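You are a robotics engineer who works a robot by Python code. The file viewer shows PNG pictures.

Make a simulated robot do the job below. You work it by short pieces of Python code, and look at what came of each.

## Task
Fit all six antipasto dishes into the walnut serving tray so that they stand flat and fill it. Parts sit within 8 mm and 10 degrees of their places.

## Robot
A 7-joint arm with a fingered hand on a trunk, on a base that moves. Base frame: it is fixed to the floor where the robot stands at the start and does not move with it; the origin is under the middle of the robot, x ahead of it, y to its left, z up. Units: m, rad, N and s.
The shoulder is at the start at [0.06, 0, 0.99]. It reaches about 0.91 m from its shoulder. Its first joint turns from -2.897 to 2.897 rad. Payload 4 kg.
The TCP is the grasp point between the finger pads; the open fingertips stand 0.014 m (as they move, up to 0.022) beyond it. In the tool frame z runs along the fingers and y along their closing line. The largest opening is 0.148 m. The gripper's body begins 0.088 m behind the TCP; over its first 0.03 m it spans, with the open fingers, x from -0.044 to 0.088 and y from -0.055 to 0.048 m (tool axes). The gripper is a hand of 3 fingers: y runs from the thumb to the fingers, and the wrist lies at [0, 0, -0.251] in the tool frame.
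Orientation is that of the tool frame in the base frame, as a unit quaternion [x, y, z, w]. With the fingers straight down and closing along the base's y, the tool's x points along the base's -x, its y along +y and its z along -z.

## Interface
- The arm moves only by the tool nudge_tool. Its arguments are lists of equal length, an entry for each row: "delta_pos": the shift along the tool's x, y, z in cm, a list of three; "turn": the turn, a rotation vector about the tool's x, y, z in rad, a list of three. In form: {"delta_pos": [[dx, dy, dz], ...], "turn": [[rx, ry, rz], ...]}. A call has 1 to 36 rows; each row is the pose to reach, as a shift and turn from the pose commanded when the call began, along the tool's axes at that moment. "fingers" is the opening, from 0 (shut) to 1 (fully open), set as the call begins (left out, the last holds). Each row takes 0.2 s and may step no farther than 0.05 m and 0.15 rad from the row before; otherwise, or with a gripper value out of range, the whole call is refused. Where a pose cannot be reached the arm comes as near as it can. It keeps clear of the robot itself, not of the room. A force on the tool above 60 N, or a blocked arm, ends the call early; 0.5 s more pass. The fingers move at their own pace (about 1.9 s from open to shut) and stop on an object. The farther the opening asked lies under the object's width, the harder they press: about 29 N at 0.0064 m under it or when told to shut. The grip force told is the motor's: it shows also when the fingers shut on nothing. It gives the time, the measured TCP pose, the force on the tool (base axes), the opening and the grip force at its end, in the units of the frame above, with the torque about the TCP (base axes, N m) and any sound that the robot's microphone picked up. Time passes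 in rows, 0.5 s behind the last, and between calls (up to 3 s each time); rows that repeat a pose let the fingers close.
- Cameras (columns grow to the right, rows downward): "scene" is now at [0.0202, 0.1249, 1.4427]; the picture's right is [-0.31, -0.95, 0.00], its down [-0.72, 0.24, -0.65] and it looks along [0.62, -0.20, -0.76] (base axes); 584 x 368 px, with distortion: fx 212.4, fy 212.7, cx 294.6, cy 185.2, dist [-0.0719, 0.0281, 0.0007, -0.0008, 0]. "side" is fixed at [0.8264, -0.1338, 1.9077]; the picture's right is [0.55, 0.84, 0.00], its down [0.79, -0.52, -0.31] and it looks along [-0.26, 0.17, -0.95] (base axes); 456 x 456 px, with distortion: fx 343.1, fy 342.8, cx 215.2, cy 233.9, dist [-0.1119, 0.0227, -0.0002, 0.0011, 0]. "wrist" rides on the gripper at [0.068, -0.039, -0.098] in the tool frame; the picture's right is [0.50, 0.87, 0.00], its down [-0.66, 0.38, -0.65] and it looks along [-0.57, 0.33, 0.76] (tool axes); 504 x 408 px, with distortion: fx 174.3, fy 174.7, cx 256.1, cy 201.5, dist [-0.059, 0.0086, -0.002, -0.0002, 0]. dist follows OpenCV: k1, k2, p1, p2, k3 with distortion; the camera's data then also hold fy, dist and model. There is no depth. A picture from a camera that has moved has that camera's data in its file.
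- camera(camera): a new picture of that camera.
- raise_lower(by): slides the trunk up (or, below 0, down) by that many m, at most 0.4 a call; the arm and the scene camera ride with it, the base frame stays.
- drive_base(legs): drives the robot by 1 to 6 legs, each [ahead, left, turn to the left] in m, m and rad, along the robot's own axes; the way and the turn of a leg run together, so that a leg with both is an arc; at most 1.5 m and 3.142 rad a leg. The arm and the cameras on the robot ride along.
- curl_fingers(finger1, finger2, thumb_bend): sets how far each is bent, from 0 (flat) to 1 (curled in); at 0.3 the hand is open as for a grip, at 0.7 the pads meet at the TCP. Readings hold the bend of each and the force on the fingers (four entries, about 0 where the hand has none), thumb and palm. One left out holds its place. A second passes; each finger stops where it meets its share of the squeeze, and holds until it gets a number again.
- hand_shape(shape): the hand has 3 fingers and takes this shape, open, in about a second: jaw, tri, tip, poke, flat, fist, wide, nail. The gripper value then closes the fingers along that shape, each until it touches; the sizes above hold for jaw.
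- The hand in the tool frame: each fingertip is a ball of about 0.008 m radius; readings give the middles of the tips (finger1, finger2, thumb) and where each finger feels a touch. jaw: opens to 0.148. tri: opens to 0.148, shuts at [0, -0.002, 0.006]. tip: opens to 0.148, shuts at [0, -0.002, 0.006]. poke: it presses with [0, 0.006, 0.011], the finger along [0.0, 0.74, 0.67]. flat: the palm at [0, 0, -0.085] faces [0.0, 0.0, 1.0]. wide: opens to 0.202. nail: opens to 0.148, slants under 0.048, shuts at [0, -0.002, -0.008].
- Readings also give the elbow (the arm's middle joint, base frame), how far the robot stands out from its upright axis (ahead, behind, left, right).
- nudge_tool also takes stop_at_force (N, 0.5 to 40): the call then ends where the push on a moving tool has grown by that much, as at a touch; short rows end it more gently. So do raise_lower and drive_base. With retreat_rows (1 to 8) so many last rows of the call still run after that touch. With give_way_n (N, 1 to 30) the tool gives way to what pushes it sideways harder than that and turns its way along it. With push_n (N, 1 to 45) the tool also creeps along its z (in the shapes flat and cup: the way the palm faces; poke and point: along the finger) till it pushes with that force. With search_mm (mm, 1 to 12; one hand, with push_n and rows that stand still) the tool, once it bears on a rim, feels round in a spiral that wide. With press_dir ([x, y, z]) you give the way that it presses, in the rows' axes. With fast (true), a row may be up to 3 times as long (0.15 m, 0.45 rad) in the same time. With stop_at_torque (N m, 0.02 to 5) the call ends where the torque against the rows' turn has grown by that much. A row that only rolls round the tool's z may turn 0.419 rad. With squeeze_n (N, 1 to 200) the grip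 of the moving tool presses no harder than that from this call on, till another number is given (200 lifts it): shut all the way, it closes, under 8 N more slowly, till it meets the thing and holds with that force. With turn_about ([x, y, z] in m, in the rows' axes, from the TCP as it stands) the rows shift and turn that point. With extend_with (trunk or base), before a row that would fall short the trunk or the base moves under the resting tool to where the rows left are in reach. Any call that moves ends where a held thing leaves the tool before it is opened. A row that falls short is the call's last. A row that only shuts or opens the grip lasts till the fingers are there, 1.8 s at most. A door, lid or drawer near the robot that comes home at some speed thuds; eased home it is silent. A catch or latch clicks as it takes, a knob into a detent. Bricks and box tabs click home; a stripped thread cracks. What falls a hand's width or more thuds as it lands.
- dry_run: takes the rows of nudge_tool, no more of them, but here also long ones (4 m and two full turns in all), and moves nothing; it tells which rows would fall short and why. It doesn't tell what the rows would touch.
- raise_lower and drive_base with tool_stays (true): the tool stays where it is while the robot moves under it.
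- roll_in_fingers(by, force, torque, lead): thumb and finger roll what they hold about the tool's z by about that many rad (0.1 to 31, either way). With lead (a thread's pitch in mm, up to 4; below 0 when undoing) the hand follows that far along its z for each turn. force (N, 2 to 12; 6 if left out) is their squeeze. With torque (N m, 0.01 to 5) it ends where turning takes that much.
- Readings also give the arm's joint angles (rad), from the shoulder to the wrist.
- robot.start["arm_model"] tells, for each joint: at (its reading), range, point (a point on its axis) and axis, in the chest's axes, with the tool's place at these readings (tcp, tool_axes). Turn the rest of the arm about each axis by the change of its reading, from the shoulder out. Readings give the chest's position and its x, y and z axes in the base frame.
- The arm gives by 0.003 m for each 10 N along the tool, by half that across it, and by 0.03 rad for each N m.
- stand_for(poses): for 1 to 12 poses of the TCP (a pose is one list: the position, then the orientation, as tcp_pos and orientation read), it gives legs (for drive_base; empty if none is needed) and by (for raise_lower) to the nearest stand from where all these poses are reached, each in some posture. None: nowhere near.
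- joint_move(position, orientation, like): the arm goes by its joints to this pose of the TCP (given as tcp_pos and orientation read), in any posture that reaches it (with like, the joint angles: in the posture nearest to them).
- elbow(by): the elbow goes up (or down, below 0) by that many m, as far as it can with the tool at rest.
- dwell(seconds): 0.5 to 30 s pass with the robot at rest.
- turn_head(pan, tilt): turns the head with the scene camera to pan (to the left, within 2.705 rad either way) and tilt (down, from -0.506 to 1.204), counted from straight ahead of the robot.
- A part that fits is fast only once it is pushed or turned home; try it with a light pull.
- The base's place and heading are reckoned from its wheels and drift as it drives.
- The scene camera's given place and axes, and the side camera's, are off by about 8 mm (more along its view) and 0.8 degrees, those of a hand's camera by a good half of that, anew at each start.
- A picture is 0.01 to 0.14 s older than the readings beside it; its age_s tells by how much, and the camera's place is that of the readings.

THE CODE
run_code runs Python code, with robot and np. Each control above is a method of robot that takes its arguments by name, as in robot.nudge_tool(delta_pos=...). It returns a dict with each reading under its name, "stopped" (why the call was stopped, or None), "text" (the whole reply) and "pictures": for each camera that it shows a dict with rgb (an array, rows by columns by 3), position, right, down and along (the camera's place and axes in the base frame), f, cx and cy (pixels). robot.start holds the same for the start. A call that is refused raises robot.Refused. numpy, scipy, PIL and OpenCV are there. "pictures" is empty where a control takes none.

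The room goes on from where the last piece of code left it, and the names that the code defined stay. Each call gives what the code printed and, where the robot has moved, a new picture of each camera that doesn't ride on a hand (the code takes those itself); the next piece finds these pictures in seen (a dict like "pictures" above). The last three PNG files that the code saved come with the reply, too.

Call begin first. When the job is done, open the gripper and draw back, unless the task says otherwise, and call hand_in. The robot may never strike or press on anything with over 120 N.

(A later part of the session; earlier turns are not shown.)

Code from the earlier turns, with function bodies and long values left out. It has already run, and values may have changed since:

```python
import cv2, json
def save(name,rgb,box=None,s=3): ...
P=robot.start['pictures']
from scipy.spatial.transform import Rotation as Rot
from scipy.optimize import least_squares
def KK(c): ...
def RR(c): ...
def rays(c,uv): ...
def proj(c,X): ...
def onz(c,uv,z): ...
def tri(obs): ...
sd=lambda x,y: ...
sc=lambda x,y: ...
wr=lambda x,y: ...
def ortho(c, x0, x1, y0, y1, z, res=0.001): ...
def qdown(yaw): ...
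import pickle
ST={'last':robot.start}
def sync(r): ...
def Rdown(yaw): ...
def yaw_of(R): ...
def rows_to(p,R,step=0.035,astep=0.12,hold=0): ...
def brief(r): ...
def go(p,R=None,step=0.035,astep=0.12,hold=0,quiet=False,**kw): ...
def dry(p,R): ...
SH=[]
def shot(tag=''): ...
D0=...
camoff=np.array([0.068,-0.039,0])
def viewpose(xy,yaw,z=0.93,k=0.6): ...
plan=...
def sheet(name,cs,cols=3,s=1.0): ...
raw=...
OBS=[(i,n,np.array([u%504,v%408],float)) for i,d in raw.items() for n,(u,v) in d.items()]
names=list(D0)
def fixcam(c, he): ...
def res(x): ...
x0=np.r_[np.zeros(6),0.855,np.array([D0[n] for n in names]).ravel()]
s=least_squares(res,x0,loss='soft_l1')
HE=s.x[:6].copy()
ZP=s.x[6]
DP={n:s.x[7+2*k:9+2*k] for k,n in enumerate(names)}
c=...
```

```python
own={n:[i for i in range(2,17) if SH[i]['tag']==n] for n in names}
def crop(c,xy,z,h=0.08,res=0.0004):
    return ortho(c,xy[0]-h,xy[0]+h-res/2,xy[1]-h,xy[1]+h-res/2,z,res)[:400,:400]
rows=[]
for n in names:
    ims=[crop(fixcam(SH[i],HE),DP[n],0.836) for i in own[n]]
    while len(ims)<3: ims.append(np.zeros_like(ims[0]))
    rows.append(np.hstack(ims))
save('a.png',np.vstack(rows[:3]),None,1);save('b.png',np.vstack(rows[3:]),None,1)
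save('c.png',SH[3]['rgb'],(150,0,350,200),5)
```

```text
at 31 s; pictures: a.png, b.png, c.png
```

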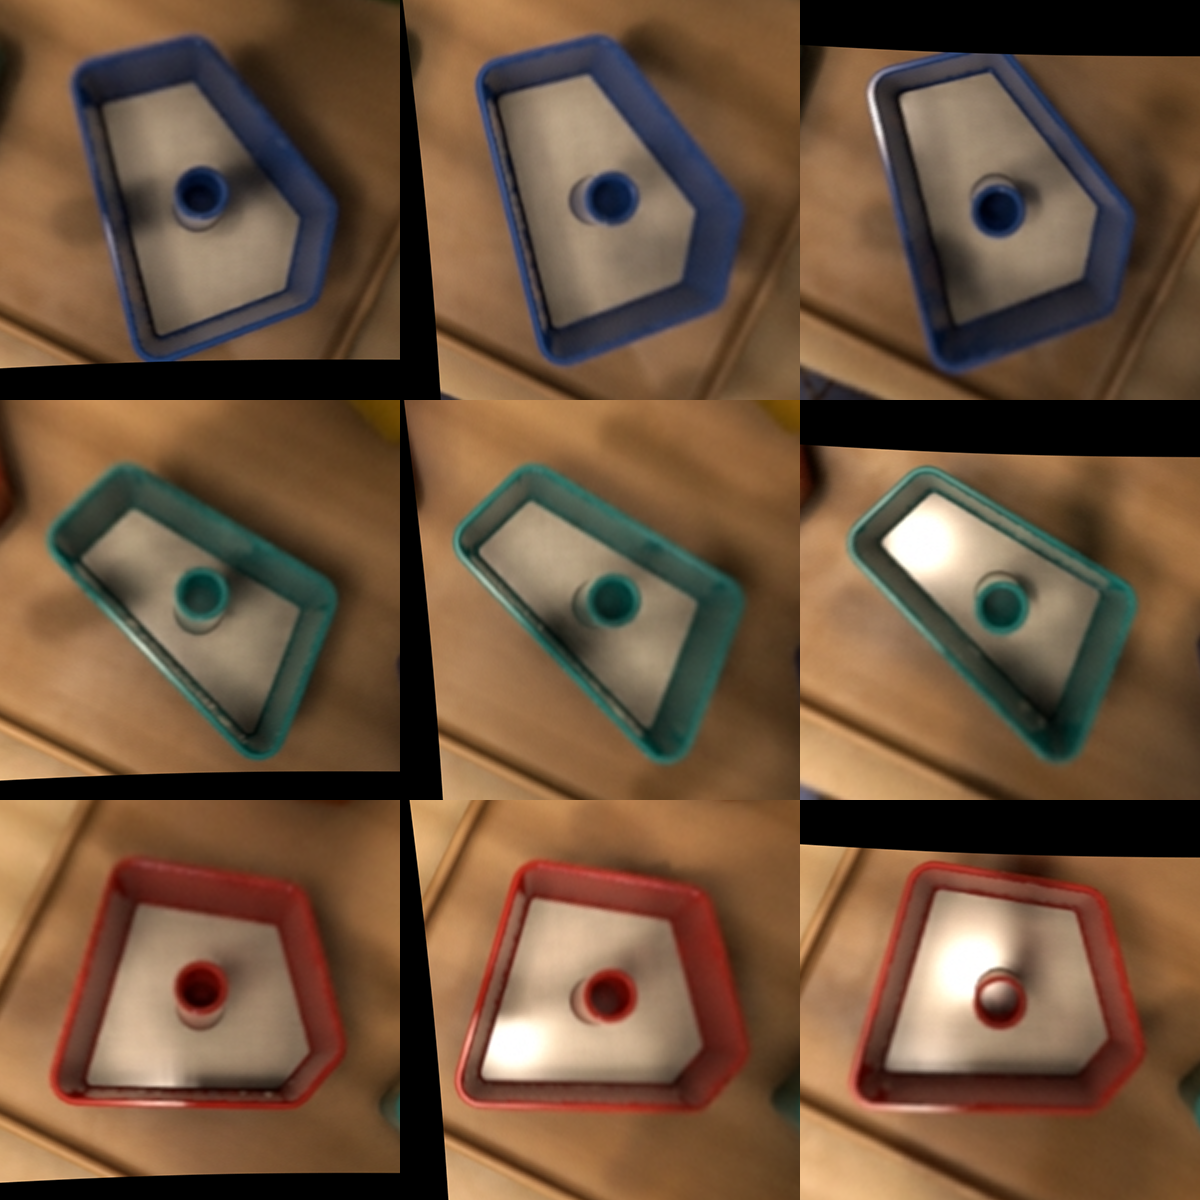

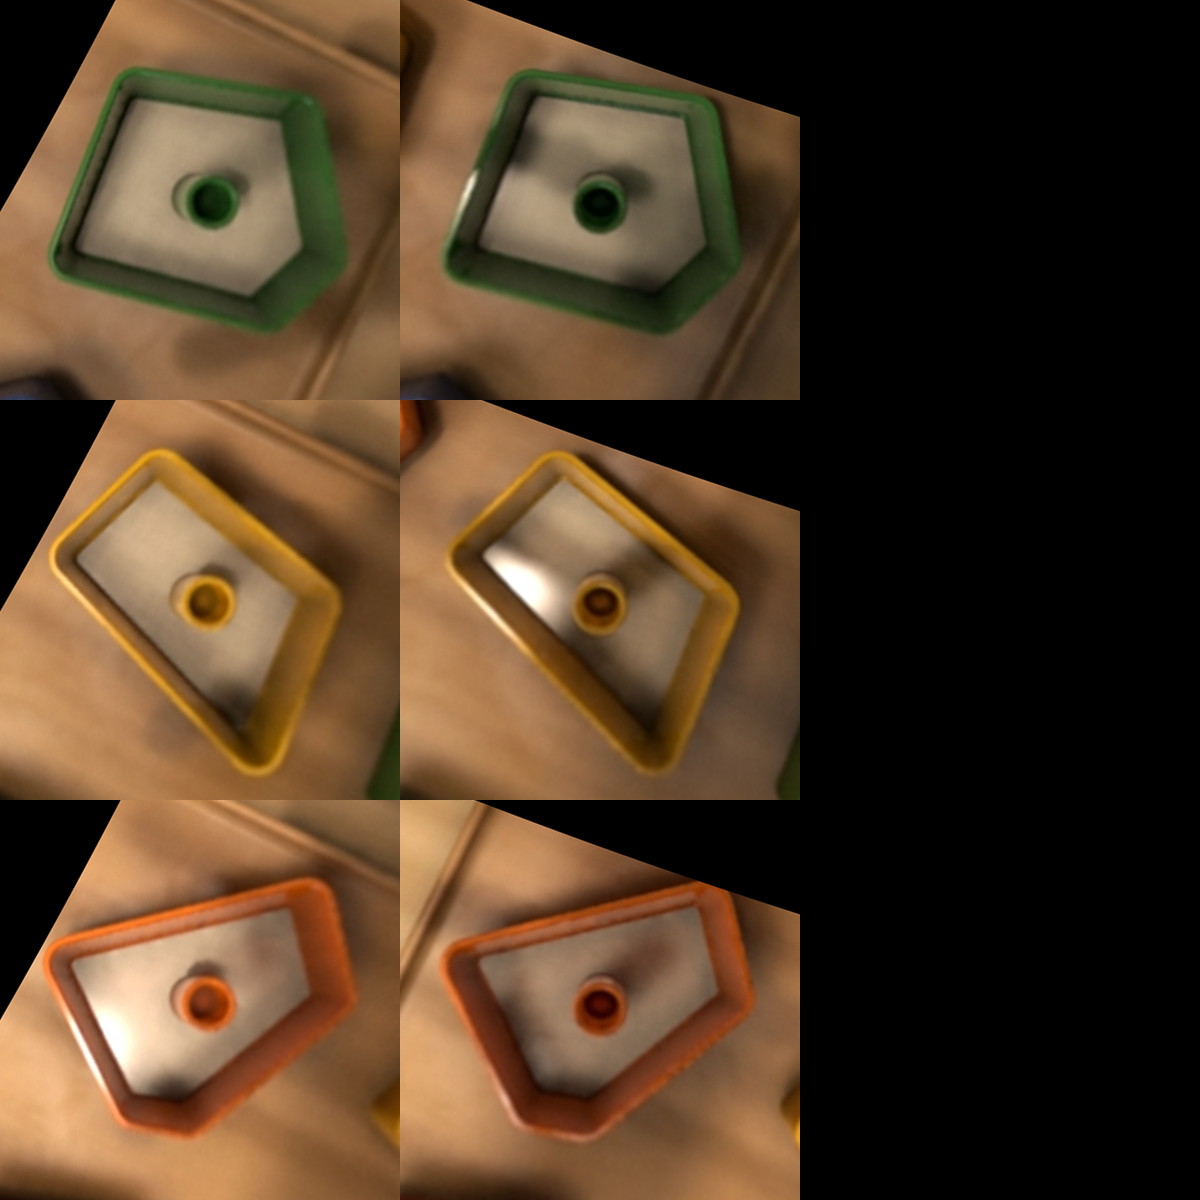

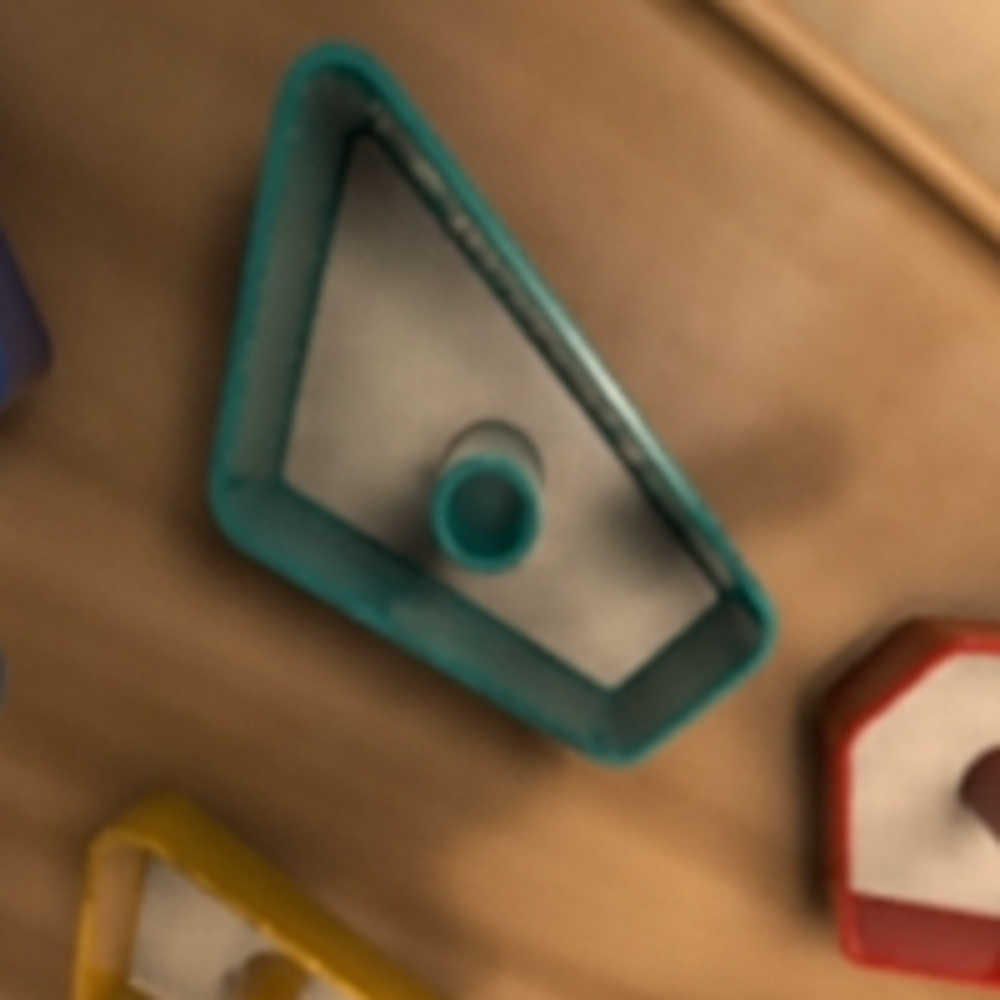

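```python
from scipy.ndimage import map_coordinates, gaussian_filter1d
V0={'blue':[(73,65),(205,30),(343,207),(323,303),(147,372)],'teal':[(45,138),(124,57),(342,189),(268,370)],'red':[(118,55),(303,85),(348,252),(305,308),(45,306)],
'green':[(120,64),(320,95),(350,272),(274,337),(44,272)],'yellow':[(45,157),(160,43),(346,197),(268,387)],'orange':[(40,147),(328,73),(358,205),(193,340),(120,326)]}
def area(V): return 0.5*np.sum(V[:,0]*np.roll(V[:,1],-1)-V[:,1]*np.roll(V[:,0],-1))
def toLines(V):
    e=np.roll(V,-1,0)-V; a=np.arctan2(-e[:,0],e[:,1]); nn=np.c_[np.cos(a),np.sin(a)]
    return np.c_[a,(nn*V).sum(1)]
def toVerts(L,off=0):
    nn=np.c_[np.cos(L[:,0]),np.sin(L[:,0])]; d=L[:,1]+off
    return np.array([np.linalg.solve(np.array([nn[k-1],nn[k]]),[d[k-1],d[k]]) for k in range(len(L))])
LN={}
for n,v in V0.items():
    V=np.array([[(200-r_)*.0004,(200-c_)*.0004] for c_,r_ in v])
    if area(V)<0: V=V[::-1]
    LN[n]=toLines(V)   # relative to post
def samp(img,uv):
    return np.stack([map_coordinates(img[...,k],[uv[...,1],uv[...,0]],order=1,mode='nearest') for k in range(3)],-1)
# mask of the open hand
handmask=np.zeros((408,504),np.uint8)
for poly in [[(96,112),(152,108),(155,150),(142,200),(172,312),(178,335),(330,335),(340,312),(350,200),(356,150),(356,110),(415,110),(445,190),(445,408),(65,408),(70,190)]]:
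    pass
cv2.fillPoly(handmask,[np.array([(96,110),(154,108),(155,150),(142,200),(172,312),(178,408),(60,408),(70,185)]),np.array([(356,108),(416,110),(446,185),(450,408),(335,408),(340,312),(354,200)]),np.array([(240,240),(272,240),(280,340),(235,340)]),np.array([(60,330),(450,330),(450,408),(60,408)])],1)
def chroma(a):
    a=a+4.; return a/a.sum(-1,keepdims=True)
def edgefind(img,uv,nv,rng=3.0,mode='chroma',minc=0.03):
    # uv (N,2), nv unit normals in the image; returns offset px and quality
    t=np.arange(-rng-2,rng+2.01,0.25)
    pr=samp(img,uv[:,None,:]+t[None,:,None]*nv[:,None,:])
    f=chroma(pr) if mode=='chroma' else pr/255.
    g=np.linalg.norm(gaussian_filter1d(f,2.0,axis=1,order=1),axis=2)*4
    g[:,np.abs(t)>rng]=0
    k=g.argmax(1); ii=np.arange(len(k)); a,b,c_=g[ii,k-1],g[ii,k],g[ii,k+1]
    ok=(a>0)&(c_>0)&(b>minc)
    return t[k]+0.25*0.5*(a-c_)/(a-2*b+c_-1e-12),ok,b
G=dict(zr=0.836,zp=ZP,rp=0.0094,zf=0.809,ins=0.005)
PC={i:np.zeros(6) for i in range(17)}
def cam_i(i): return fixcam(fixcam(SH[i],HE),PC[i])
def collect(c,n,xy,L,G,rng,mask=handmask,kinds=('rim','floor','post')):
    img=np.asarray(c['rgb'],float); out=[]
    cp=np.array(c['position'])
    def add(kind,k,X,N,mode,minc):
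        uv=proj(c,X); uv2=proj(c,X+0.001*N)
        T=np.cross(N,[0,0,1.]); tv=proj(c,X+0.001*T)-uv; tv/=np.linalg.norm(tv,axis=1)[:,None]
        nv=np.c_[-tv[:,1],tv[:,0]]; sg=((uv2-uv)*nv).sum(1); nv*=np.sign(sg)[:,None]; sc_=np.abs(sg)
        pc=(X-cp)@RR(c).T
        ok=(uv[:,0]>5)&(uv[:,0]<498)&(uv[:,1]>5)&(uv[:,1]<402)&(pc[:,2]>0.03)&(sc_>0.35)
        ok[ok]&=mask[uv[ok,1].astype(int),uv[ok,0].astype(int)]==0
        if not ok.any(): return
        o,g,b=edgefind(img,uv[ok],nv[ok],rng,mode,minc)
        for p_,s_ in zip((uv[ok]+o[:,None]*nv[ok])[g],sc_[ok][g]): out.append((kind,k,p_[0],p_[1],s_))
    for kind,z,off in [('rim',G['zr'],0),('floor',G['zf'],-G['ins'])]:
        if kind not in kinds: continue
        V=toVerts(L,off)+xy
        for k in range(len(L)):
            a,b=V[k],V[(k+1)%len(L)]; ln=np.linalg.norm(b-a); m=0.010 if kind=='rim' else 0.004
            if ln<2*m+0.002: continue
            nn=np.array([np.cos(L[k,0]),np.sin(L[k,0])])
            side=(cp[:2]-a)@nn
            if side>-0.012: continue
            s_=np.arange(m,ln-m,0.003)/ln; X=np.c_[a+s_[:,None]*(b-a),np.full(len(s_),z)]
            keep=np.ones(len(X),bool)
            # hidden by the post?
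            for zz in np.linspace(z,G['zp'],8):
                Y=X+(cp-X)*((zz-z)/(cp[2]-z)); keep&=np.linalg.norm(Y[:,:2]-xy,axis=1)>G['rp']+0.004
            if kind=='floor':
                Y=X+(cp-X)*((G['zr']-z)/(cp[2]-z)); NN=np.c_[np.cos(L[:,0]),np.sin(L[:,0])]
                keep&=(((Y[:,:2]-xy)@NN.T-L[:,1])<-0.007).all(1)
            if keep.any(): add(kind,k,X[keep],np.tile([*nn,0],(keep.sum(),1)),'chroma' if kind=='rim' else 'rgb',0.012 if kind=='rim' else 0.04)
    if 'post' in kinds:
        a=np.linspace(0,2*np.pi,24,endpoint=False); N=np.c_[np.cos(a),np.sin(a),0*a]
        X=np.array([*xy,G['zp']])+N*G['rp']
        keep=((cp-X)[:,:2]*N[:,:2]).sum(1)<-0.005
        # background must be the cream floor
        Y=X+(X-cp)*((G['zp']-G['zf'])/(cp[2]-G['zp'])); NN=np.c_[np.cos(L[:,0]),np.sin(L[:,0])]
        keep&=(((Y[:,:2]-xy)@NN.T-L[:,1])<-G['ins']-0.003).all(1)
        if keep.any(): add('post',0,X[keep],N[keep],'chroma',0.015)
    return out
def draw(c,items,s=3,box=None,pts=None):
    im=cv2.resize(np.asarray(c['rgb']).astype(np.uint8),None,fx=s,fy=s,interpolation=cv2.INTER_CUBIC)
    for X,col in items:
        uv=(proj(c,X)+0.5)*s-0.5
        if np.isfinite(uv).all() and np.abs(uv).max()<1e4: cv2.polylines(im,[np.round(uv*16).astype(np.int32)],True,col,1,cv2.LINE_AA,4)
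    if pts is not None:
        for p_ in pts: cv2.circle(im,tuple(np.round((np.array(p_)+.5)*s-.5).astype(int)),1,(255,0,255),-1)
    if box: im=im[box[1]*s:box[3]*s,box[0]*s:box[2]*s]
    return im
def dens(V,z,m=10):
    return np.array([[*(V[k]+(V[(k+1)%len(V)]-V[k])*t),z] for k in range(len(V)) for t in np.arange(m)/m])
def circ(xy,r_,z): a=np.linspace(0,2*np.pi,30,endpoint=False); return np.c_[xy[0]+r_*np.cos(a),xy[1]+r_*np.sin(a),0*a+z]
def model(xy,L,G): return [(dens(toVerts(L)+xy,G['zr']),(255,255,255)),(dens(toVerts(L,-G['ins'])+xy,G['zf']),(0,255,255)),(circ(xy,G['rp'],G['zp']),(255,255,0))]
ims=[]
for i in (2,3,5,8,9,10):
    n=SH[i]['tag'];c=cam_i(i);o=collect(c,n,DP[n],LN[n],G,3)
    ims.append(draw(c,model(DP[n],LN[n],G),3,(170,0,340,170),[p[2:4] for p in o]))
save('a.png',np.vstack([np.hstack(ims[:3]),np.hstack(ims[3:])]),None,1)
```

```text
at 31 s; pictures: a.png
```

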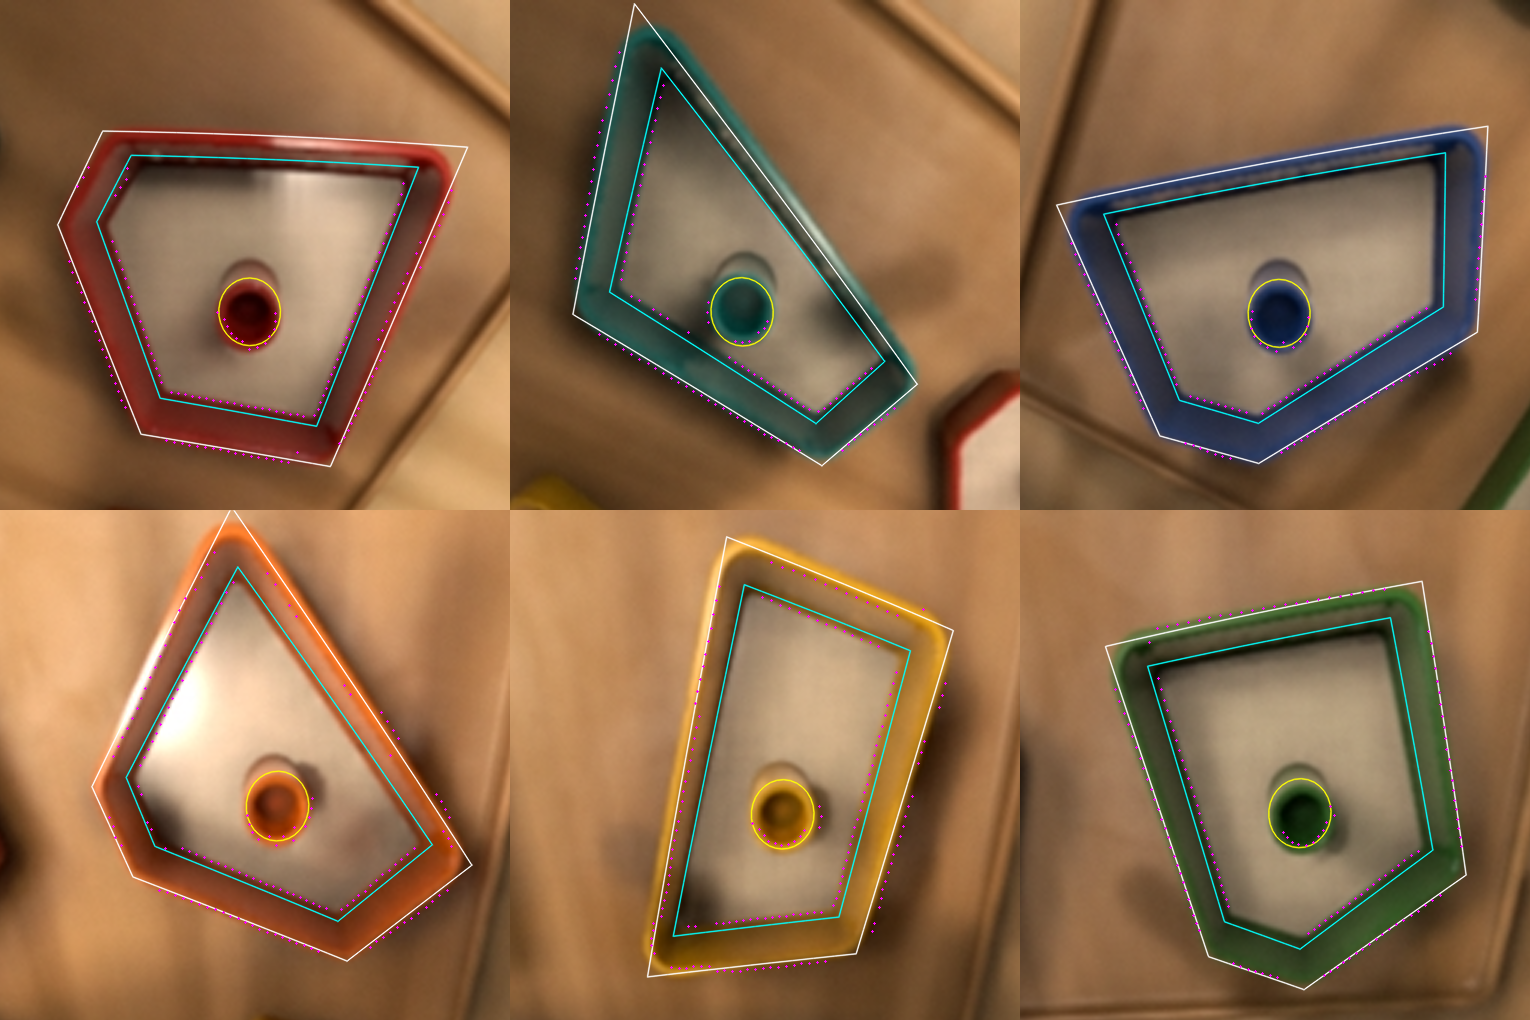

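```python
_ef=edgefind
def edgefind(img,uv,nv,rng=3.0,mode='chroma',minc=0.03):
    t=np.arange(-rng-2,rng+2.01,0.25)
    pr=samp(img,uv[:,None,:]+t[None,:,None]*nv[:,None,:])/255.
    f=(pr-0.8*pr.mean(-1,keepdims=True)) if mode=='chroma' else pr
    g=np.linalg.norm(gaussian_filter1d(f,2.0,axis=1,order=1),axis=2)*4
    g[:,np.abs(t)>rng]=0
    k=g.argmax(1); ii=np.arange(len(k)); a,b,c_=g[ii,k-1],g[ii,k],g[ii,k+1]
    ok=(a>0)&(c_>0)&(b>minc)
    return t[k]+0.25*0.5*(a-c_)/(a-2*b+c_-1e-12),ok,b
G['ins']=0.0065
gk=['zr','zp','rp','zf','ins']
def pack(): return np.r_[HE,[G[k] for k in gk],np.concatenate([np.r_[DP[n],LN[n].ravel()] for n in names]),np.concatenate([PC[i] for i in range(17)])]
def unpack(x):
    he=x[:6];g=dict(zip(gk,x[6:11]));j=11;dp={};ln={}
    for n in names:
        m=len(LN[n]);dp[n]=x[j:j+2];ln[n]=x[j+2:j+2+2*m].reshape(m,2);j+=2+2*m
    return he,g,dp,ln,{i:x[j+6*i:j+6*i+6] for i in range(17)}
def prep(c,o):
    kind=np.array([dict(rim=0,floor=1,post=2)[p[0]] for p in o]);k=np.array([p[1] for p in o])
    return kind,k,rays(c,[p[2:4] for p in o])@RR(c).T,np.array([p[4] for p in o])
def eres(c,pp,xy,L,g):
    kind,k,dc,sc_=pp; d=dc@np.array([c['right'],c['down'],c['along']]); z=np.array([g['zr'],g['zf'],g['zp']])[kind]
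    X=(c['position']+d*((z-c['position'][2])/d[:,2])[:,None])[:,:2]-xy
    e=X[:,0]*np.cos(L[k,0])+X[:,1]*np.sin(L[k,0])-L[k,1]+np.where(kind==1,g['ins'],0)
    e=np.where(kind==2,np.linalg.norm(X,axis=1)-g['rp'],e)
    return e*1000*sc_
for it,rng in enumerate((3,2.5,2)):
    data=[]
    for i in range(17):
        c=cam_i(i)
        for n in names:
            o=collect(c,n,DP[n],LN[n],G,rng)
            if o: data.append((i,n,prep(c,o)))
    def res(x):
        he,g,dp,ln,pc=unpack(x); cs={i:fixcam(fixcam(SH[i],he),pc[i]) for i in range(17)}
        e=np.concatenate([eres(cs[i],pp,dp[n],ln[n],g) for i,n,pp in data])
        e=np.sign(e)*np.sqrt(np.log1p((e/0.6)**2))*0.6
        return np.r_[e/0.8,he[:3]/0.004,he[3:]/0.008,np.concatenate([pc[i]/np.r_[[.0007]*3,[.002]*3] for i in range(17)])]
    s=least_squares(res,pack(),x_scale=0.001,max_nfev=15)
    HE,G,DP,LN,PC=unpack(s.x)
    print(len(s.fun),np.sqrt(np.mean(s.fun**2)),HE,G)
print(np.sqrt(np.diag(np.linalg.inv(s.jac.T@s.jac)))[:13])
print(np.std([PC[i] for i in range(17)],0))
for n in names:
    V=toVerts(LN[n]); e=np.roll(V,-1,0)-V
    ang=180-np.degrees((LN[n][:,0]-np.roll(LN[n][:,0],1))%(2*np.pi))
    print(n,DP[n],'area',round(area(V)*1e4,1),'\n  len',np.round(np.linalg.norm(e,axis=1)*1000,1),'ang(at start)',np.round(ang,1),'normal',np.round(np.degrees(LN[n][:,0]),1),'d',np.round(LN[n][:,1]*1000,1))
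ims=[]
for i in (2,3,5,8,9,10):
    n=SH[i]['tag'];c=cam_i(i);o=collect(c,n,DP[n],LN[n],G,2)
    ims.append(draw(c,model(DP[n],LN[n],G),3,(170,0,340,170),[p[2:4] for p in o]))
save('a.png',np.vstack([np.hstack(ims[:3]),np.hstack(ims[3:])]),None,1)
```

```text
5048 0.47919372010356537 [-0.      0.0028  0.0019 -0.0001  0.0013  0.0032] {'zr': np.float64(0.8397007348510944), 'zp': np.float64(0.8516750231114351), 'rp': np.float64(0.009699581535825088), 'zf': np.float64(0.8129470354365929), 'ins': np.float64(0.008221252382062456)}
5446 0.3315646459705811 [-0.      0.0026  0.0016 -0.0018  0.0011  0.0035] {'zr': np.float64(0.8401787975053315), 'zp': np.float64(0.8520762704310222), 'rp': np.float64(0.009665301479491835), 'zf': np.float64(0.8133859140794194), 'ins': np.float64(0.00828802534229441)}
5449 0.27991668754376053 [-0.      0.0025  0.0016 -0.0019  0.0011  0.0035] {'zr': np.float64(0.8401798403193639), 'zp': np.float64(0.852101094834945), 'rp': np.float64(0.009657658386554387), 'zf': np.float64(0.8133891782597074), 'ins': np.float64(0.008309811353519308)}
[0.0002 0.0026 0.003  0.0008 0.0011 0.0012 0.004  0.004  0.0001 0.004  0.0001 0.0003 0.0003]
[0.0004 0.0005 0.0004 0.0009 0.0008 0.0009]
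blue [ 0.4112 -0.2469] area 91.0 
  len [ 74.4  40.3  86.2  55.6 123.9] ang(at start) [ 82.9 122.6 130.  114.3  90.2] normal [-159.3 -102.   -52.    13.7  103.6] d [55.6 53.7 41.2 63.1 39. ]
teal [ 0.4786 -0.1107] area 71.8 
  len [ 81.7 100.7  47.5 131.8] ang(at start) [ 64.9  99.9 105.3  90. ] normal [-111.3  -31.1   43.6  133.6] d [50.5 32.7 61.8 30.4]
red [0.546  0.0253] area 90.2 
  len [100.   29.9  67.6  74.7 102.1] ang(at start) [ 74.8 130.  124.1 114.1  97. ] normal [ 178.9 -131.2  -75.2   -9.3   73.7] d [44.1 58.  49.8 48.9 47.6]
green [ 0.5511 -0.3164] area 90.6 
  len [95.5 40.4 66.8 78.8 88.1] ang(at start) [ 83.1 121.6 123.9 108.8 102.5] normal [ 165.3 -136.3  -80.2   -9.1   68.4] d [44.5 56.6 50.7 47.3 50.7]
yellow [ 0.6182 -0.18  ] area 77.6 
  len [ 81.2  95.3  63.5 128.5] ang(at start) [ 65.8 107.8  96.9  89.5] normal [-111.9  -39.7   43.5  133.9] d [51.4 37.9 57.6 31.7]
orange [ 0.6859 -0.0436] area 81.3 
  len [ 31.   83.3  53.2 114.6  77.6] ang(at start) [121.5 131.1 115.4  90.1  81.8] normal [ 170.3 -140.8  -76.3   13.6  111.8] d [53.5 39.4 59.1 37.8 49.6]
at 31 s; pictures: a.png
```

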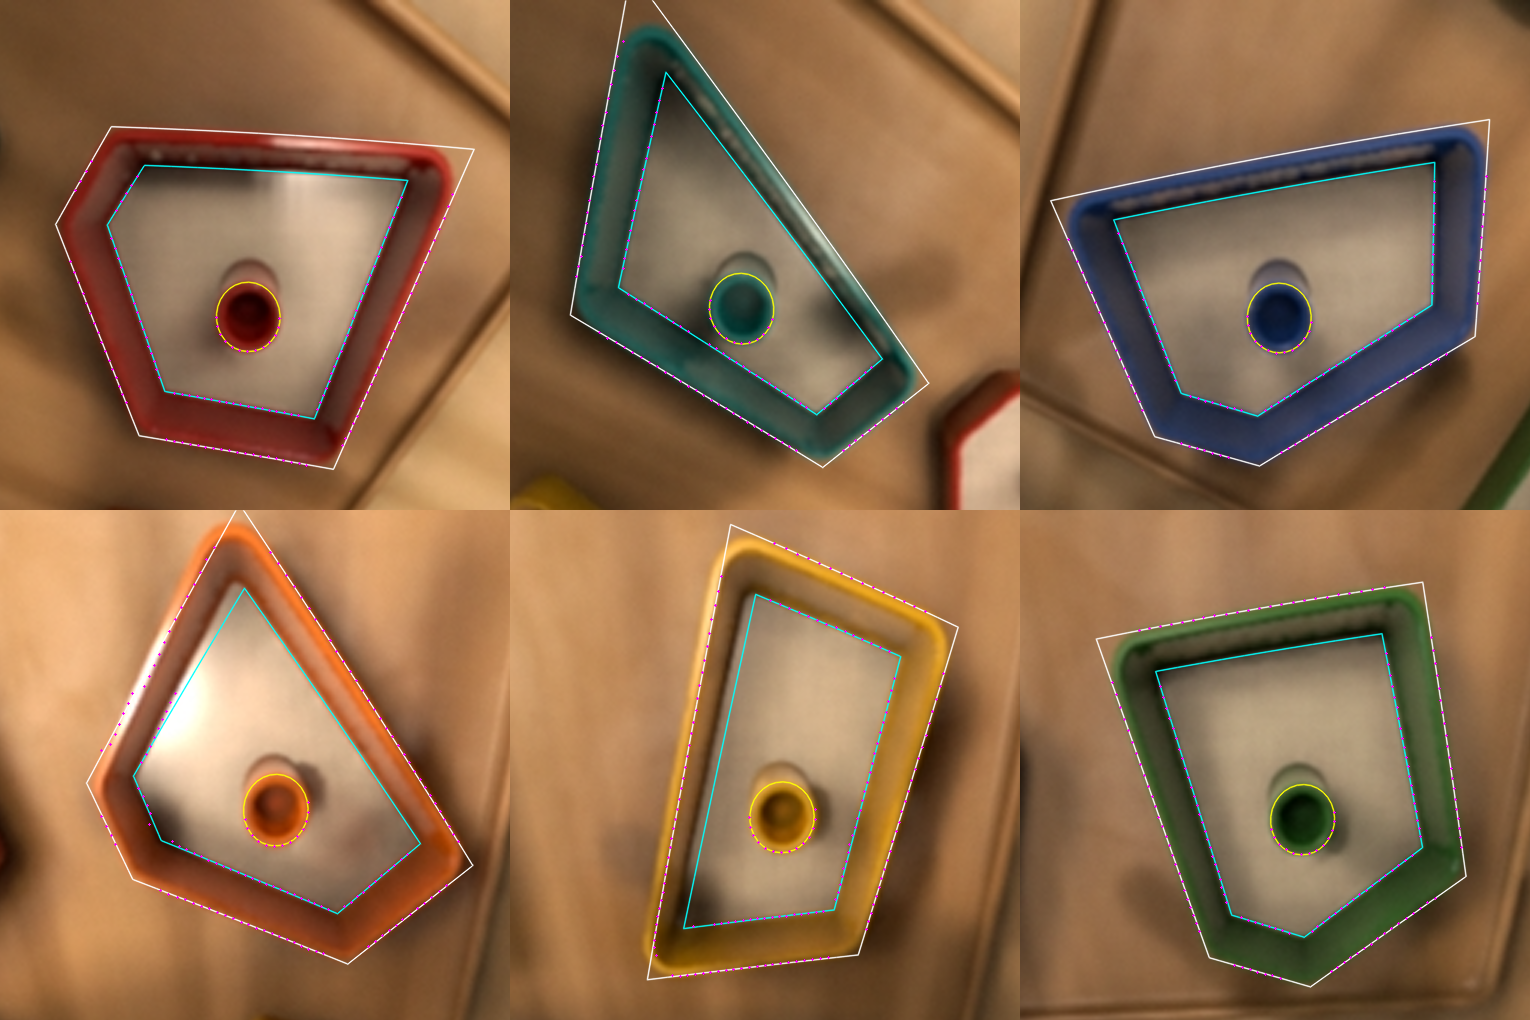

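```python
n0=len(SH)
plan=[('green',-4.6,0.94),('yellow',-4.6,0.94),('orange',-4.6,0.94),('orange',-3.2,0.91),('orange',-1.7,0.94),('yellow',-1.5,0.94),('green',-1.5,0.94)]
for n,y,z in plan:
    p,R=viewpose(DP[n],y,z,k=0.3)
    t=dry(p,R)
    if not t.startswith('every row'): print(n,y,t); continue
    r=go(p,R,hold=3); shot(n)
    if not r['ok']: break
sheet('a.png',SH[n0:])
```

```text
t 33.4 stop None p [0.5355, -0.2972, 0.9377] yaw 96.2 F [0.2, 0.4, 0.8] w 0.1479 gf 0.1 q [0.086, 0.846, -0.956, 1.136, 0.668, 1.459, 2.105]
t 35.1 stop None p [0.6053, -0.1626, 0.9388] yaw 96.2 F [0.2, -0.5, -0.3] w 0.1479 gf 0.0 q [-0.169, 0.871, -0.969, 1.089, 0.689, 1.484, 2.377]
t 36.8 stop None p [0.6713, -0.0237, 0.94] yaw 96.2 F [-0.1, -0.3, -0.6] w 0.1479 gf 0.1 q [-0.25, 1.011, -0.899, 0.723, 0.73, 1.616, 2.737]
t 39.9 stop None p [0.6654, -0.053, 0.9101] yaw 176.6 F [0.8, 0.2, -0.5] w 0.1479 gf 0.0 q [-0.197, 0.96, -0.721, 0.869, 0.579, 1.471, 1.295]
orange -1.7 would fall short: row 13 (row 13: the arm is stretched; short by 0.005 m and 0.122 rad; the last pose is in reach with the trunk moved by 0.05 m; with extend_with the robot looks for a place from which the rows are in reach)
fingertips at the last pose, as now bent (base frame): [[0.745, 0.0, 0.934], [0.726, -0.141, 0.934], [0.613, -0.054, 0.934]]
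t 43.6 stop None p [0.6325, -0.2003, 0.9387] yaw -86.0 F [0.2, 0.0, -0.5] w 0.1479 gf 0.0 q [0.182, 0.894, -0.407, 0.787, 0.318, 1.51, -0.536]
t 45.3 stop None p [0.5652, -0.3344, 0.9408] yaw -86.0 F [0.2, -0.6, 0.0] w 0.1479 gf 0.0 q [0.422, 0.909, -0.44, 0.763, 0.346, 1.527, -0.791]
at 45 s; pictures: scene, side, a.png
```

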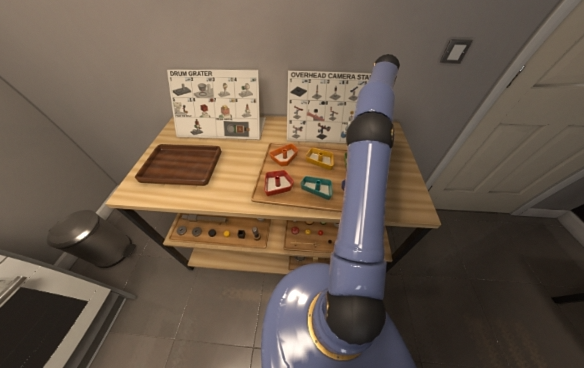

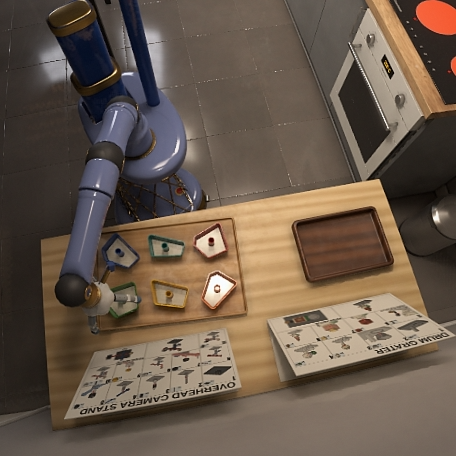

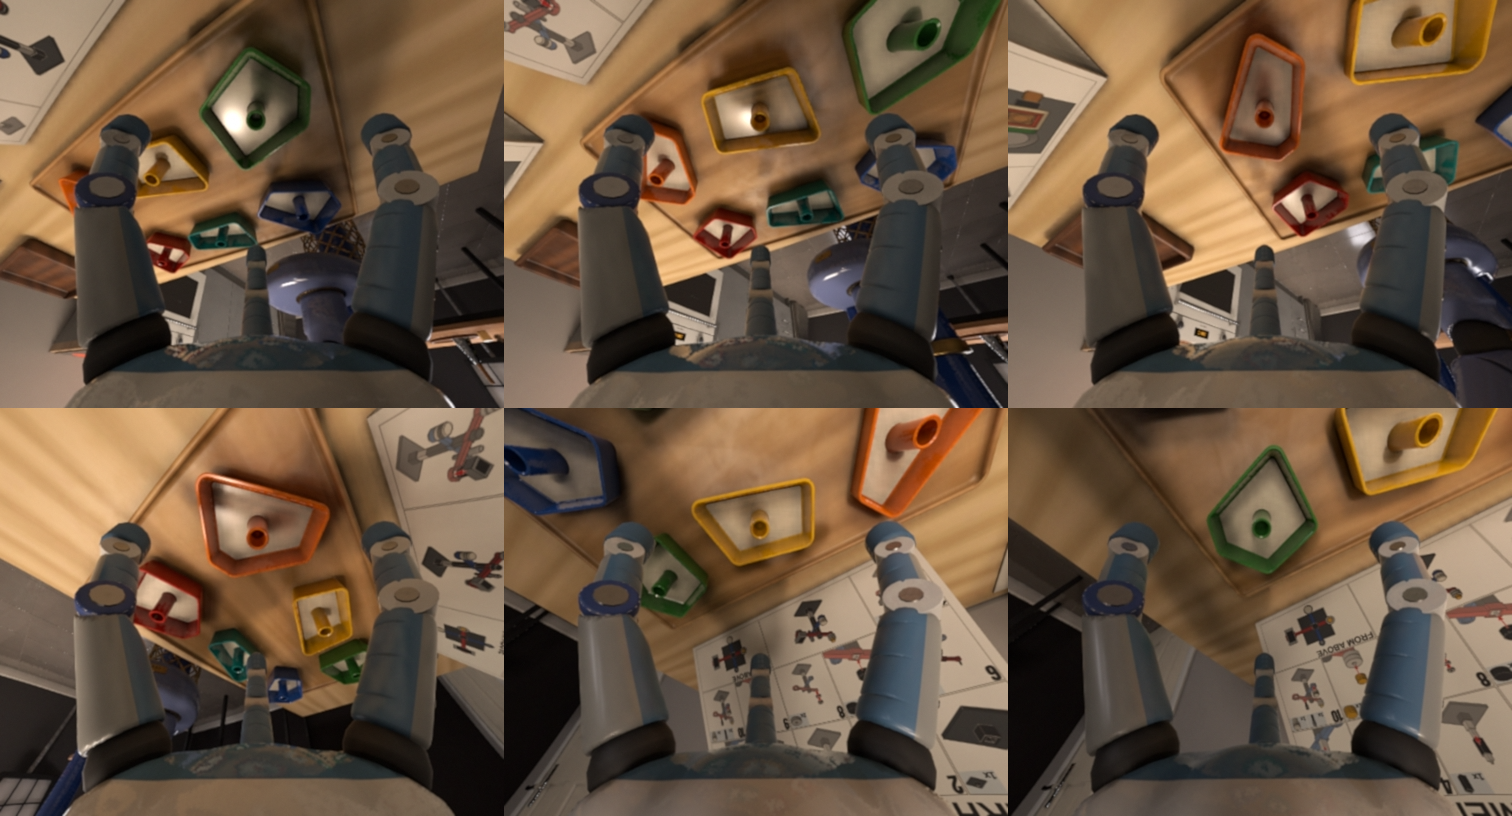

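```python
NV=len(SH)
for i in range(17,NV): PC[i]=np.zeros(6)
LN['orange'][4]+=[np.radians(4.5),0.0003]
def pack(): return np.r_[HE,[G[k] for k in gk],np.concatenate([np.r_[DP[n],LN[n].ravel()] for n in names]),np.concatenate([PC[i] for i in range(NV)])]
def unpack(x):
    he=x[:6];g=dict(zip(gk,map(float,x[6:11])));j=11;dp={};ln={}
    for n in names:
        m=len(LN[n]);dp[n]=x[j:j+2];ln[n]=x[j+2:j+2+2*m].reshape(m,2);j+=2+2*m
    return he,g,dp,ln,{i:x[j+6*i:j+6*i+6] for i in range(NV)}
for it,rng in enumerate((3,2.5,2)):
    data=[]
    for i in range(NV):
        c=cam_i(i)
        for n in names:
            o=collect(c,n,DP[n],LN[n],G,rng)
            if o: data.append((i,n,prep(c,o)))
    def res(x):
        he,g,dp,ln,pc=unpack(x); cs={i:fixcam(fixcam(SH[i],he),pc[i]) for i in range(NV)}
        e=np.concatenate([eres(cs[i],pp,dp[n],ln[n],g) for i,n,pp in data])
        e=np.sign(e)*np.sqrt(np.log1p((e/0.6)**2))*0.6
        return np.r_[e/0.8,he[:3]/0.004,he[3:]/0.008,np.concatenate([pc[i]/np.r_[[.0006]*3,[.0015]*3] for i in range(NV)])]
    s=least_squares(res,pack(),x_scale=0.001,max_nfev=12)
    HE,G,DP,LN,PC=unpack(s.x)
    print(len(s.fun),np.sqrt(np.mean(s.fun**2)),HE,G)
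for n in names:
    V=toVerts(LN[n]); e=np.roll(V,-1,0)-V
    ang=180-np.degrees((LN[n][:,0]-np.roll(LN[n][:,0],1))%(2*np.pi))
    print(n,DP[n],'area',round(area(V)*1e4,1),'\n  len',np.round(np.linalg.norm(e,axis=1)*1000,1),'ang(at start)',np.round(ang,1),'normal',np.round(np.degrees(LN[n][:,0]),1),'d',np.round(LN[n][:,1]*1000,1))
ims=[]
for i in (8,19,20,9,21,22):
    n=SH[i]['tag'];c=cam_i(i);o=collect(c,n,DP[n],LN[n],G,2)
    ims.append(draw(c,model(DP[n],LN[n],G),3,(170,0,340,170),[p[2:4] for p in o]))
save('a.png',np.vstack([np.hstack(ims[:3]),np.hstack(ims[3:])]),None,1)
pickle.dump((SH,HE,G,DP,LN,PC),open('sh.pkl','wb'))
```

```text
7376 0.40332822896971454 [ 0.0002  0.0029  0.0012 -0.0023  0.0012  0.0037] {'zr': 0.8408408537707711, 'zp': 0.8527643592634933, 'rp': 0.009646146514713235, 'zf': 0.8140000478941312, 'ins': 0.008276457555642748}
7381 0.3627489121921259 [ 0.0002  0.0029  0.0011 -0.0026  0.0011  0.0037] {'zr': 0.8408576841166532, 'zp': 0.8528861952193265, 'rp': 0.009626872720799151, 'zf': 0.8140599627101283, 'ins': 0.008321240621414091}
7438 0.31942147084495 [ 0.0002  0.0028  0.0011 -0.0027  0.001   0.0037] {'zr': 0.8408209428699177, 'zp': 0.8528754058734477, 'rp': 0.00961744035811682, 'zf': 0.8140239420074247, 'ins': 0.008344455767966776}
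blue [ 0.4113 -0.247 ] area 91.1 
  len [ 74.5  40.3  86.2  55.6 123.9] ang(at start) [ 82.9 122.5 130.2 114.2  90.2] normal [-159.4 -101.9  -52.1   13.8  103.5] d [55.7 53.7 41.2 63.1 39. ]
teal [ 0.4787 -0.1108] area 71.8 
  len [ 81.8 100.8  47.4 131.8] ang(at start) [ 64.8  99.9 105.1  90.2] normal [-111.3  -31.2   43.7  133.5] d [50.5 32.7 61.9 30.4]
red [0.5462 0.0253] area 90.2 
  len [ 99.9  30.   67.6  74.7 102. ] ang(at start) [ 74.9 130.1 123.9 114.1  97.1] normal [ 178.7 -131.3  -75.2   -9.3   73.6] d [44.1 58.  49.9 48.9 47.6]
green [ 0.5511 -0.3165] area 90.7 
  len [95.4 40.4 67.  78.9 88.2] ang(at start) [ 83.2 121.9 123.6 108.9 102.4] normal [ 165.3 -136.6  -80.2   -9.1   68.5] d [44.4 56.6 50.7 47.4 50.7]
yellow [ 0.6184 -0.1801] area 81.7 
  len [ 84.9  95.5  66.2 130. ] ang(at start) [ 65.6 107.7  96.8  89.9] normal [-112.   -39.7   43.5  133.6] d [51.5 37.8 57.6 34.9]
orange [ 0.6861 -0.0438] area 82.7 
  len [ 29.3  83.4  53.4 119.6  79.1] ang(at start) [127.2 130.2 115.5  89.9  77.2] normal [ 169.3 -140.9  -76.4   13.7  116.4] d [53.6 39.4 59.  37.8 50.7]
at 45 s; pictures: a.png
```

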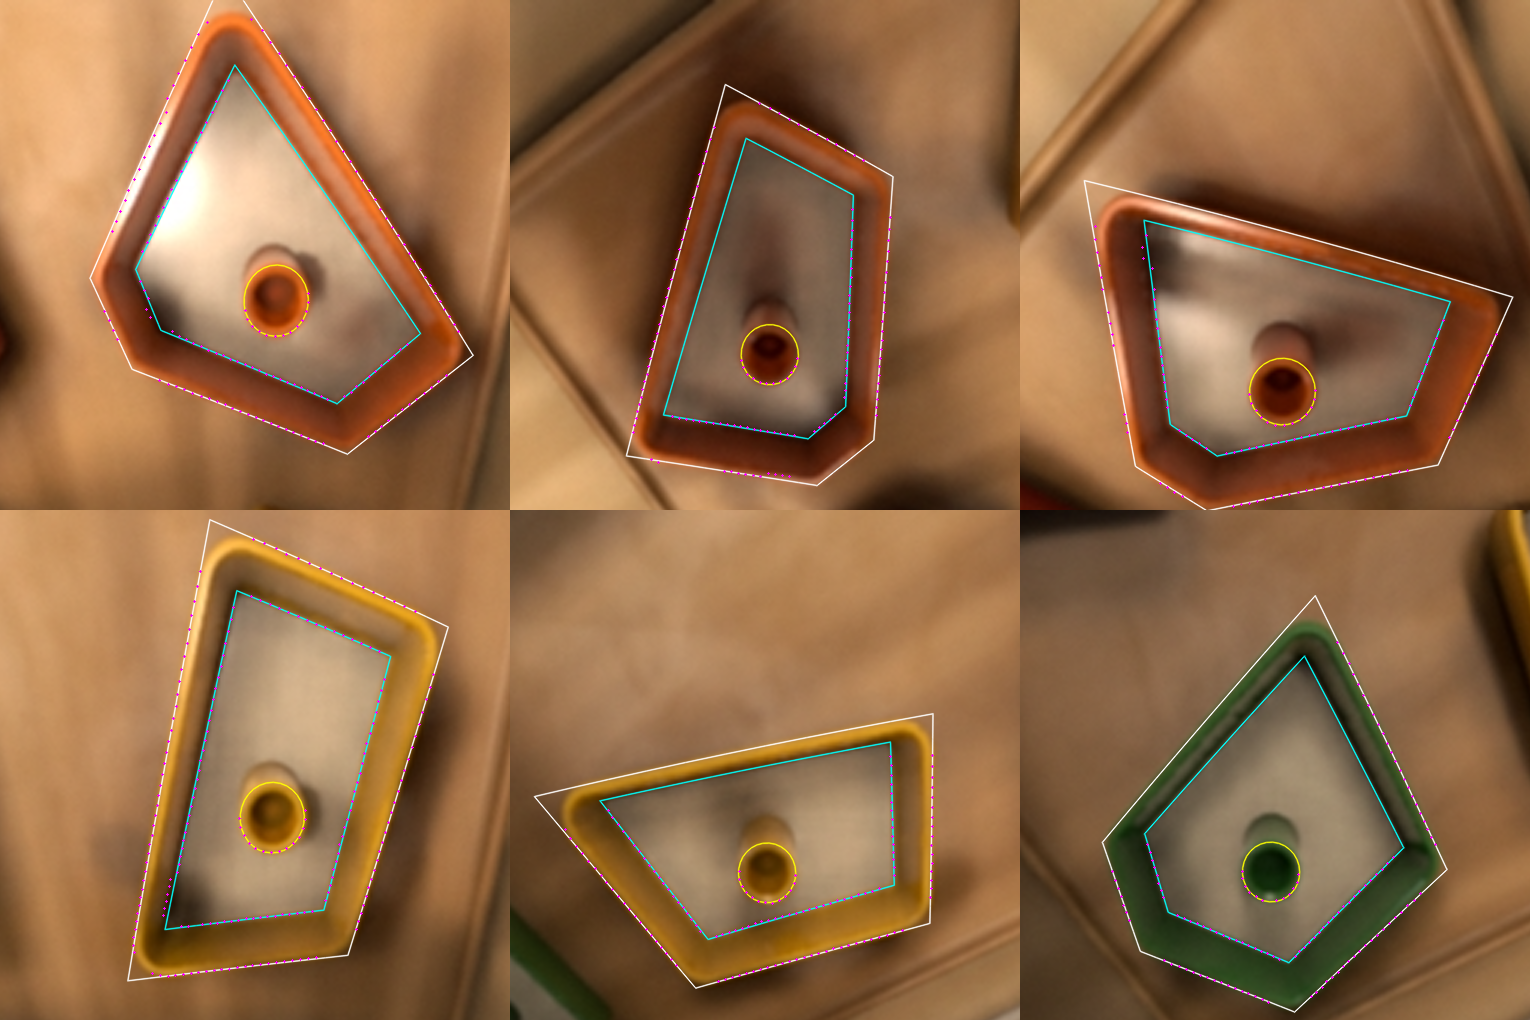

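```python
th=np.radians(-22.5); nvec=np.array([np.cos(th),np.sin(th)]); uvec=np.array([-np.sin(th),np.cos(th)])
nu=lambda X:np.c_[np.atleast_2d(X)[:,:2]@nvec,np.atleast_2d(X)[:,:2]@uvec]
for z in (0.0,0.4,0.7,0.9): print(z,nu(onz(P['side'],[(351,45),(379,131),(325,112),(362,183),(283,0),(422,115)],z)).round(2).tolist())
go(np.array([0.52,-0.2,0.99]),Rdown(-1.5)); r=go(np.array([0.48,0.0,0.99]),Rdown(-2.0))
save('a.png',robot.camera(camera='side')['pictures']['side']['rgb'],(0,0,456,260),3)
```

```text
0.0 [[-1.1, 1.61], [-0.31, 1.53], [-0.52, 1.21], [0.04, 1.28], [-1.66, 1.22], [-0.39, 1.9]]
0.4 [[-0.69, 1.31], [-0.08, 1.25], [-0.24, 0.99], [0.2, 1.05], [-1.14, 1.01], [-0.14, 1.54]]
0.7 [[-0.39, 1.09], [0.1, 1.04], [-0.03, 0.84], [0.32, 0.88], [-0.75, 0.84], [0.05, 1.27]]
0.9 [[-0.19, 0.94], [0.22, 0.9], [0.11, 0.73], [0.41, 0.77], [-0.49, 0.74], [0.18, 1.09]]
t 46.8 stop None p [0.5166, -0.1994, 0.9892] yaw -86.0 F [0.9, 0.0, -0.3] w 0.1479 gf 0.1 q [0.072, 0.476, -0.504, 1.365, 0.232, 1.36, -0.648]
t 48.4 stop None p [0.4796, 0.0019, 0.99] yaw -114.7 F [-0.5, -0.3, 0.6] w 0.1479 gf 0.0 q [-0.414, 0.215, -0.478, 1.716, 0.106, 1.232, 0.339]
at 48 s; pictures: scene, side, a.png
```

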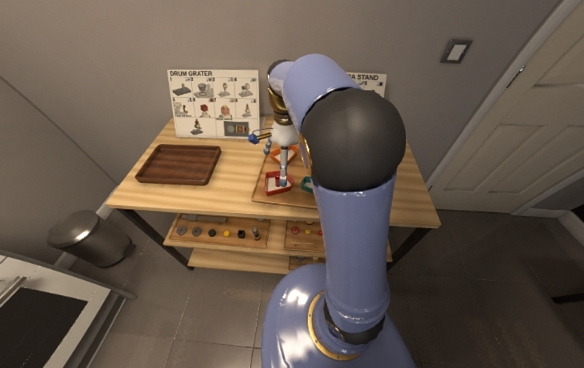

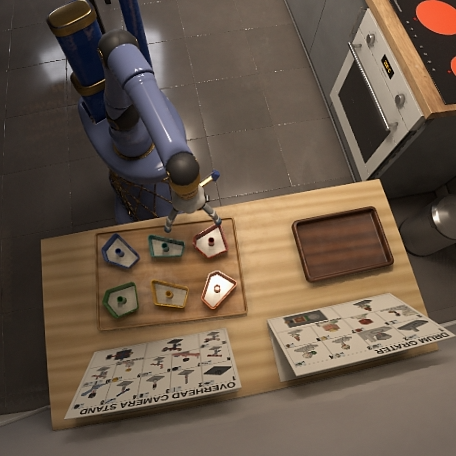

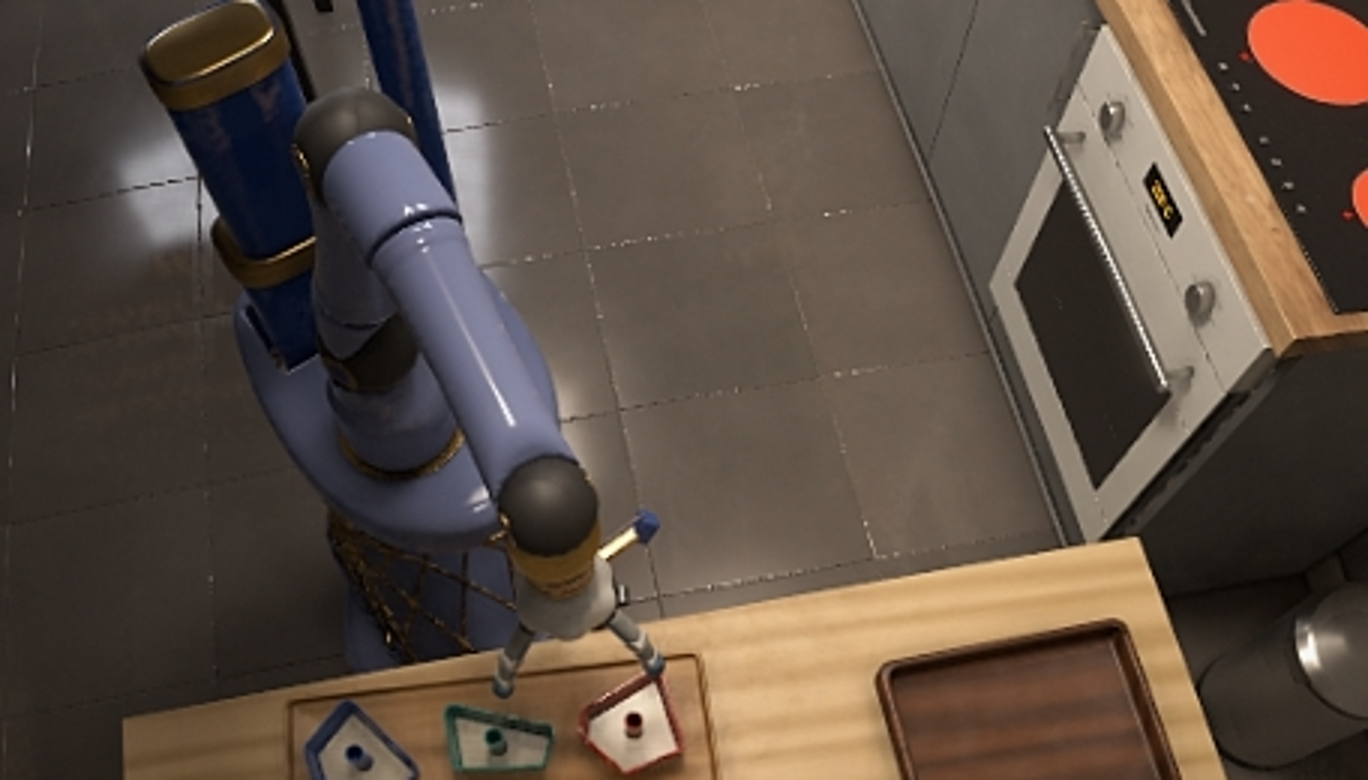

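```python
r=robot.drive_base(legs=[[0,0,-0.396],[0.0,0.52,0]]); sync(r); brief(r); print(r['text'])
c=shot('tray0'); save('a.png',c['rgb'],None,2)
```

```text
t 53.4 stop None p [0.6515, 0.2888, 0.9899] yaw -137.4 F [-0.2, 0.8, -0.6] w 0.1479 gf 0.0 q [-0.41, 0.216, -0.478, 1.714, 0.108, 1.234, 0.333]
time: 53.4
tcp_pos: [0.6515, 0.2888, 0.9899]
orientation: [0.932, 0.363, 0.003, 0.0]
force: [-0.2, 0.8, -0.6]
moment: [0.0, 0.01, 0.0]
grip_width: 0.1479
gripper_force: 0.0
shape: jaw
bend: [0.3, 0.3, 0.3]
finger forces: [0.1, 0.0, 0.0, 0.1, 0.1, 0.0]
fingertips: [[0.0714, 0.0408, 0.0055], [-0.0714, 0.0417, 0.0066], [-0.0001, -0.0824, 0.0058]]
joint angles: [-0.41, 0.216, -0.478, 1.714, 0.108, 1.234, 0.333]
elbow: [0.3692, 0.435, 1.3099]
trunk travel left (down, up): [-0.425, 0.165]
robot x, y, heading: [0.2085, 0.4757, -0.401]
stands out: [0.558, 0.324, 0.317, 0.319]
chest position: [0.2098, 0.4749, 0.9891]
chest axes: [[0.9205, -0.3906, 0.0], [0.3906, 0.9205, -0.0002], [0.0001, 0.0002, 1.0]]
head pan, tilt: [-0.316, 0.864]
at 53 s; pictures: scene, side, a.png
```

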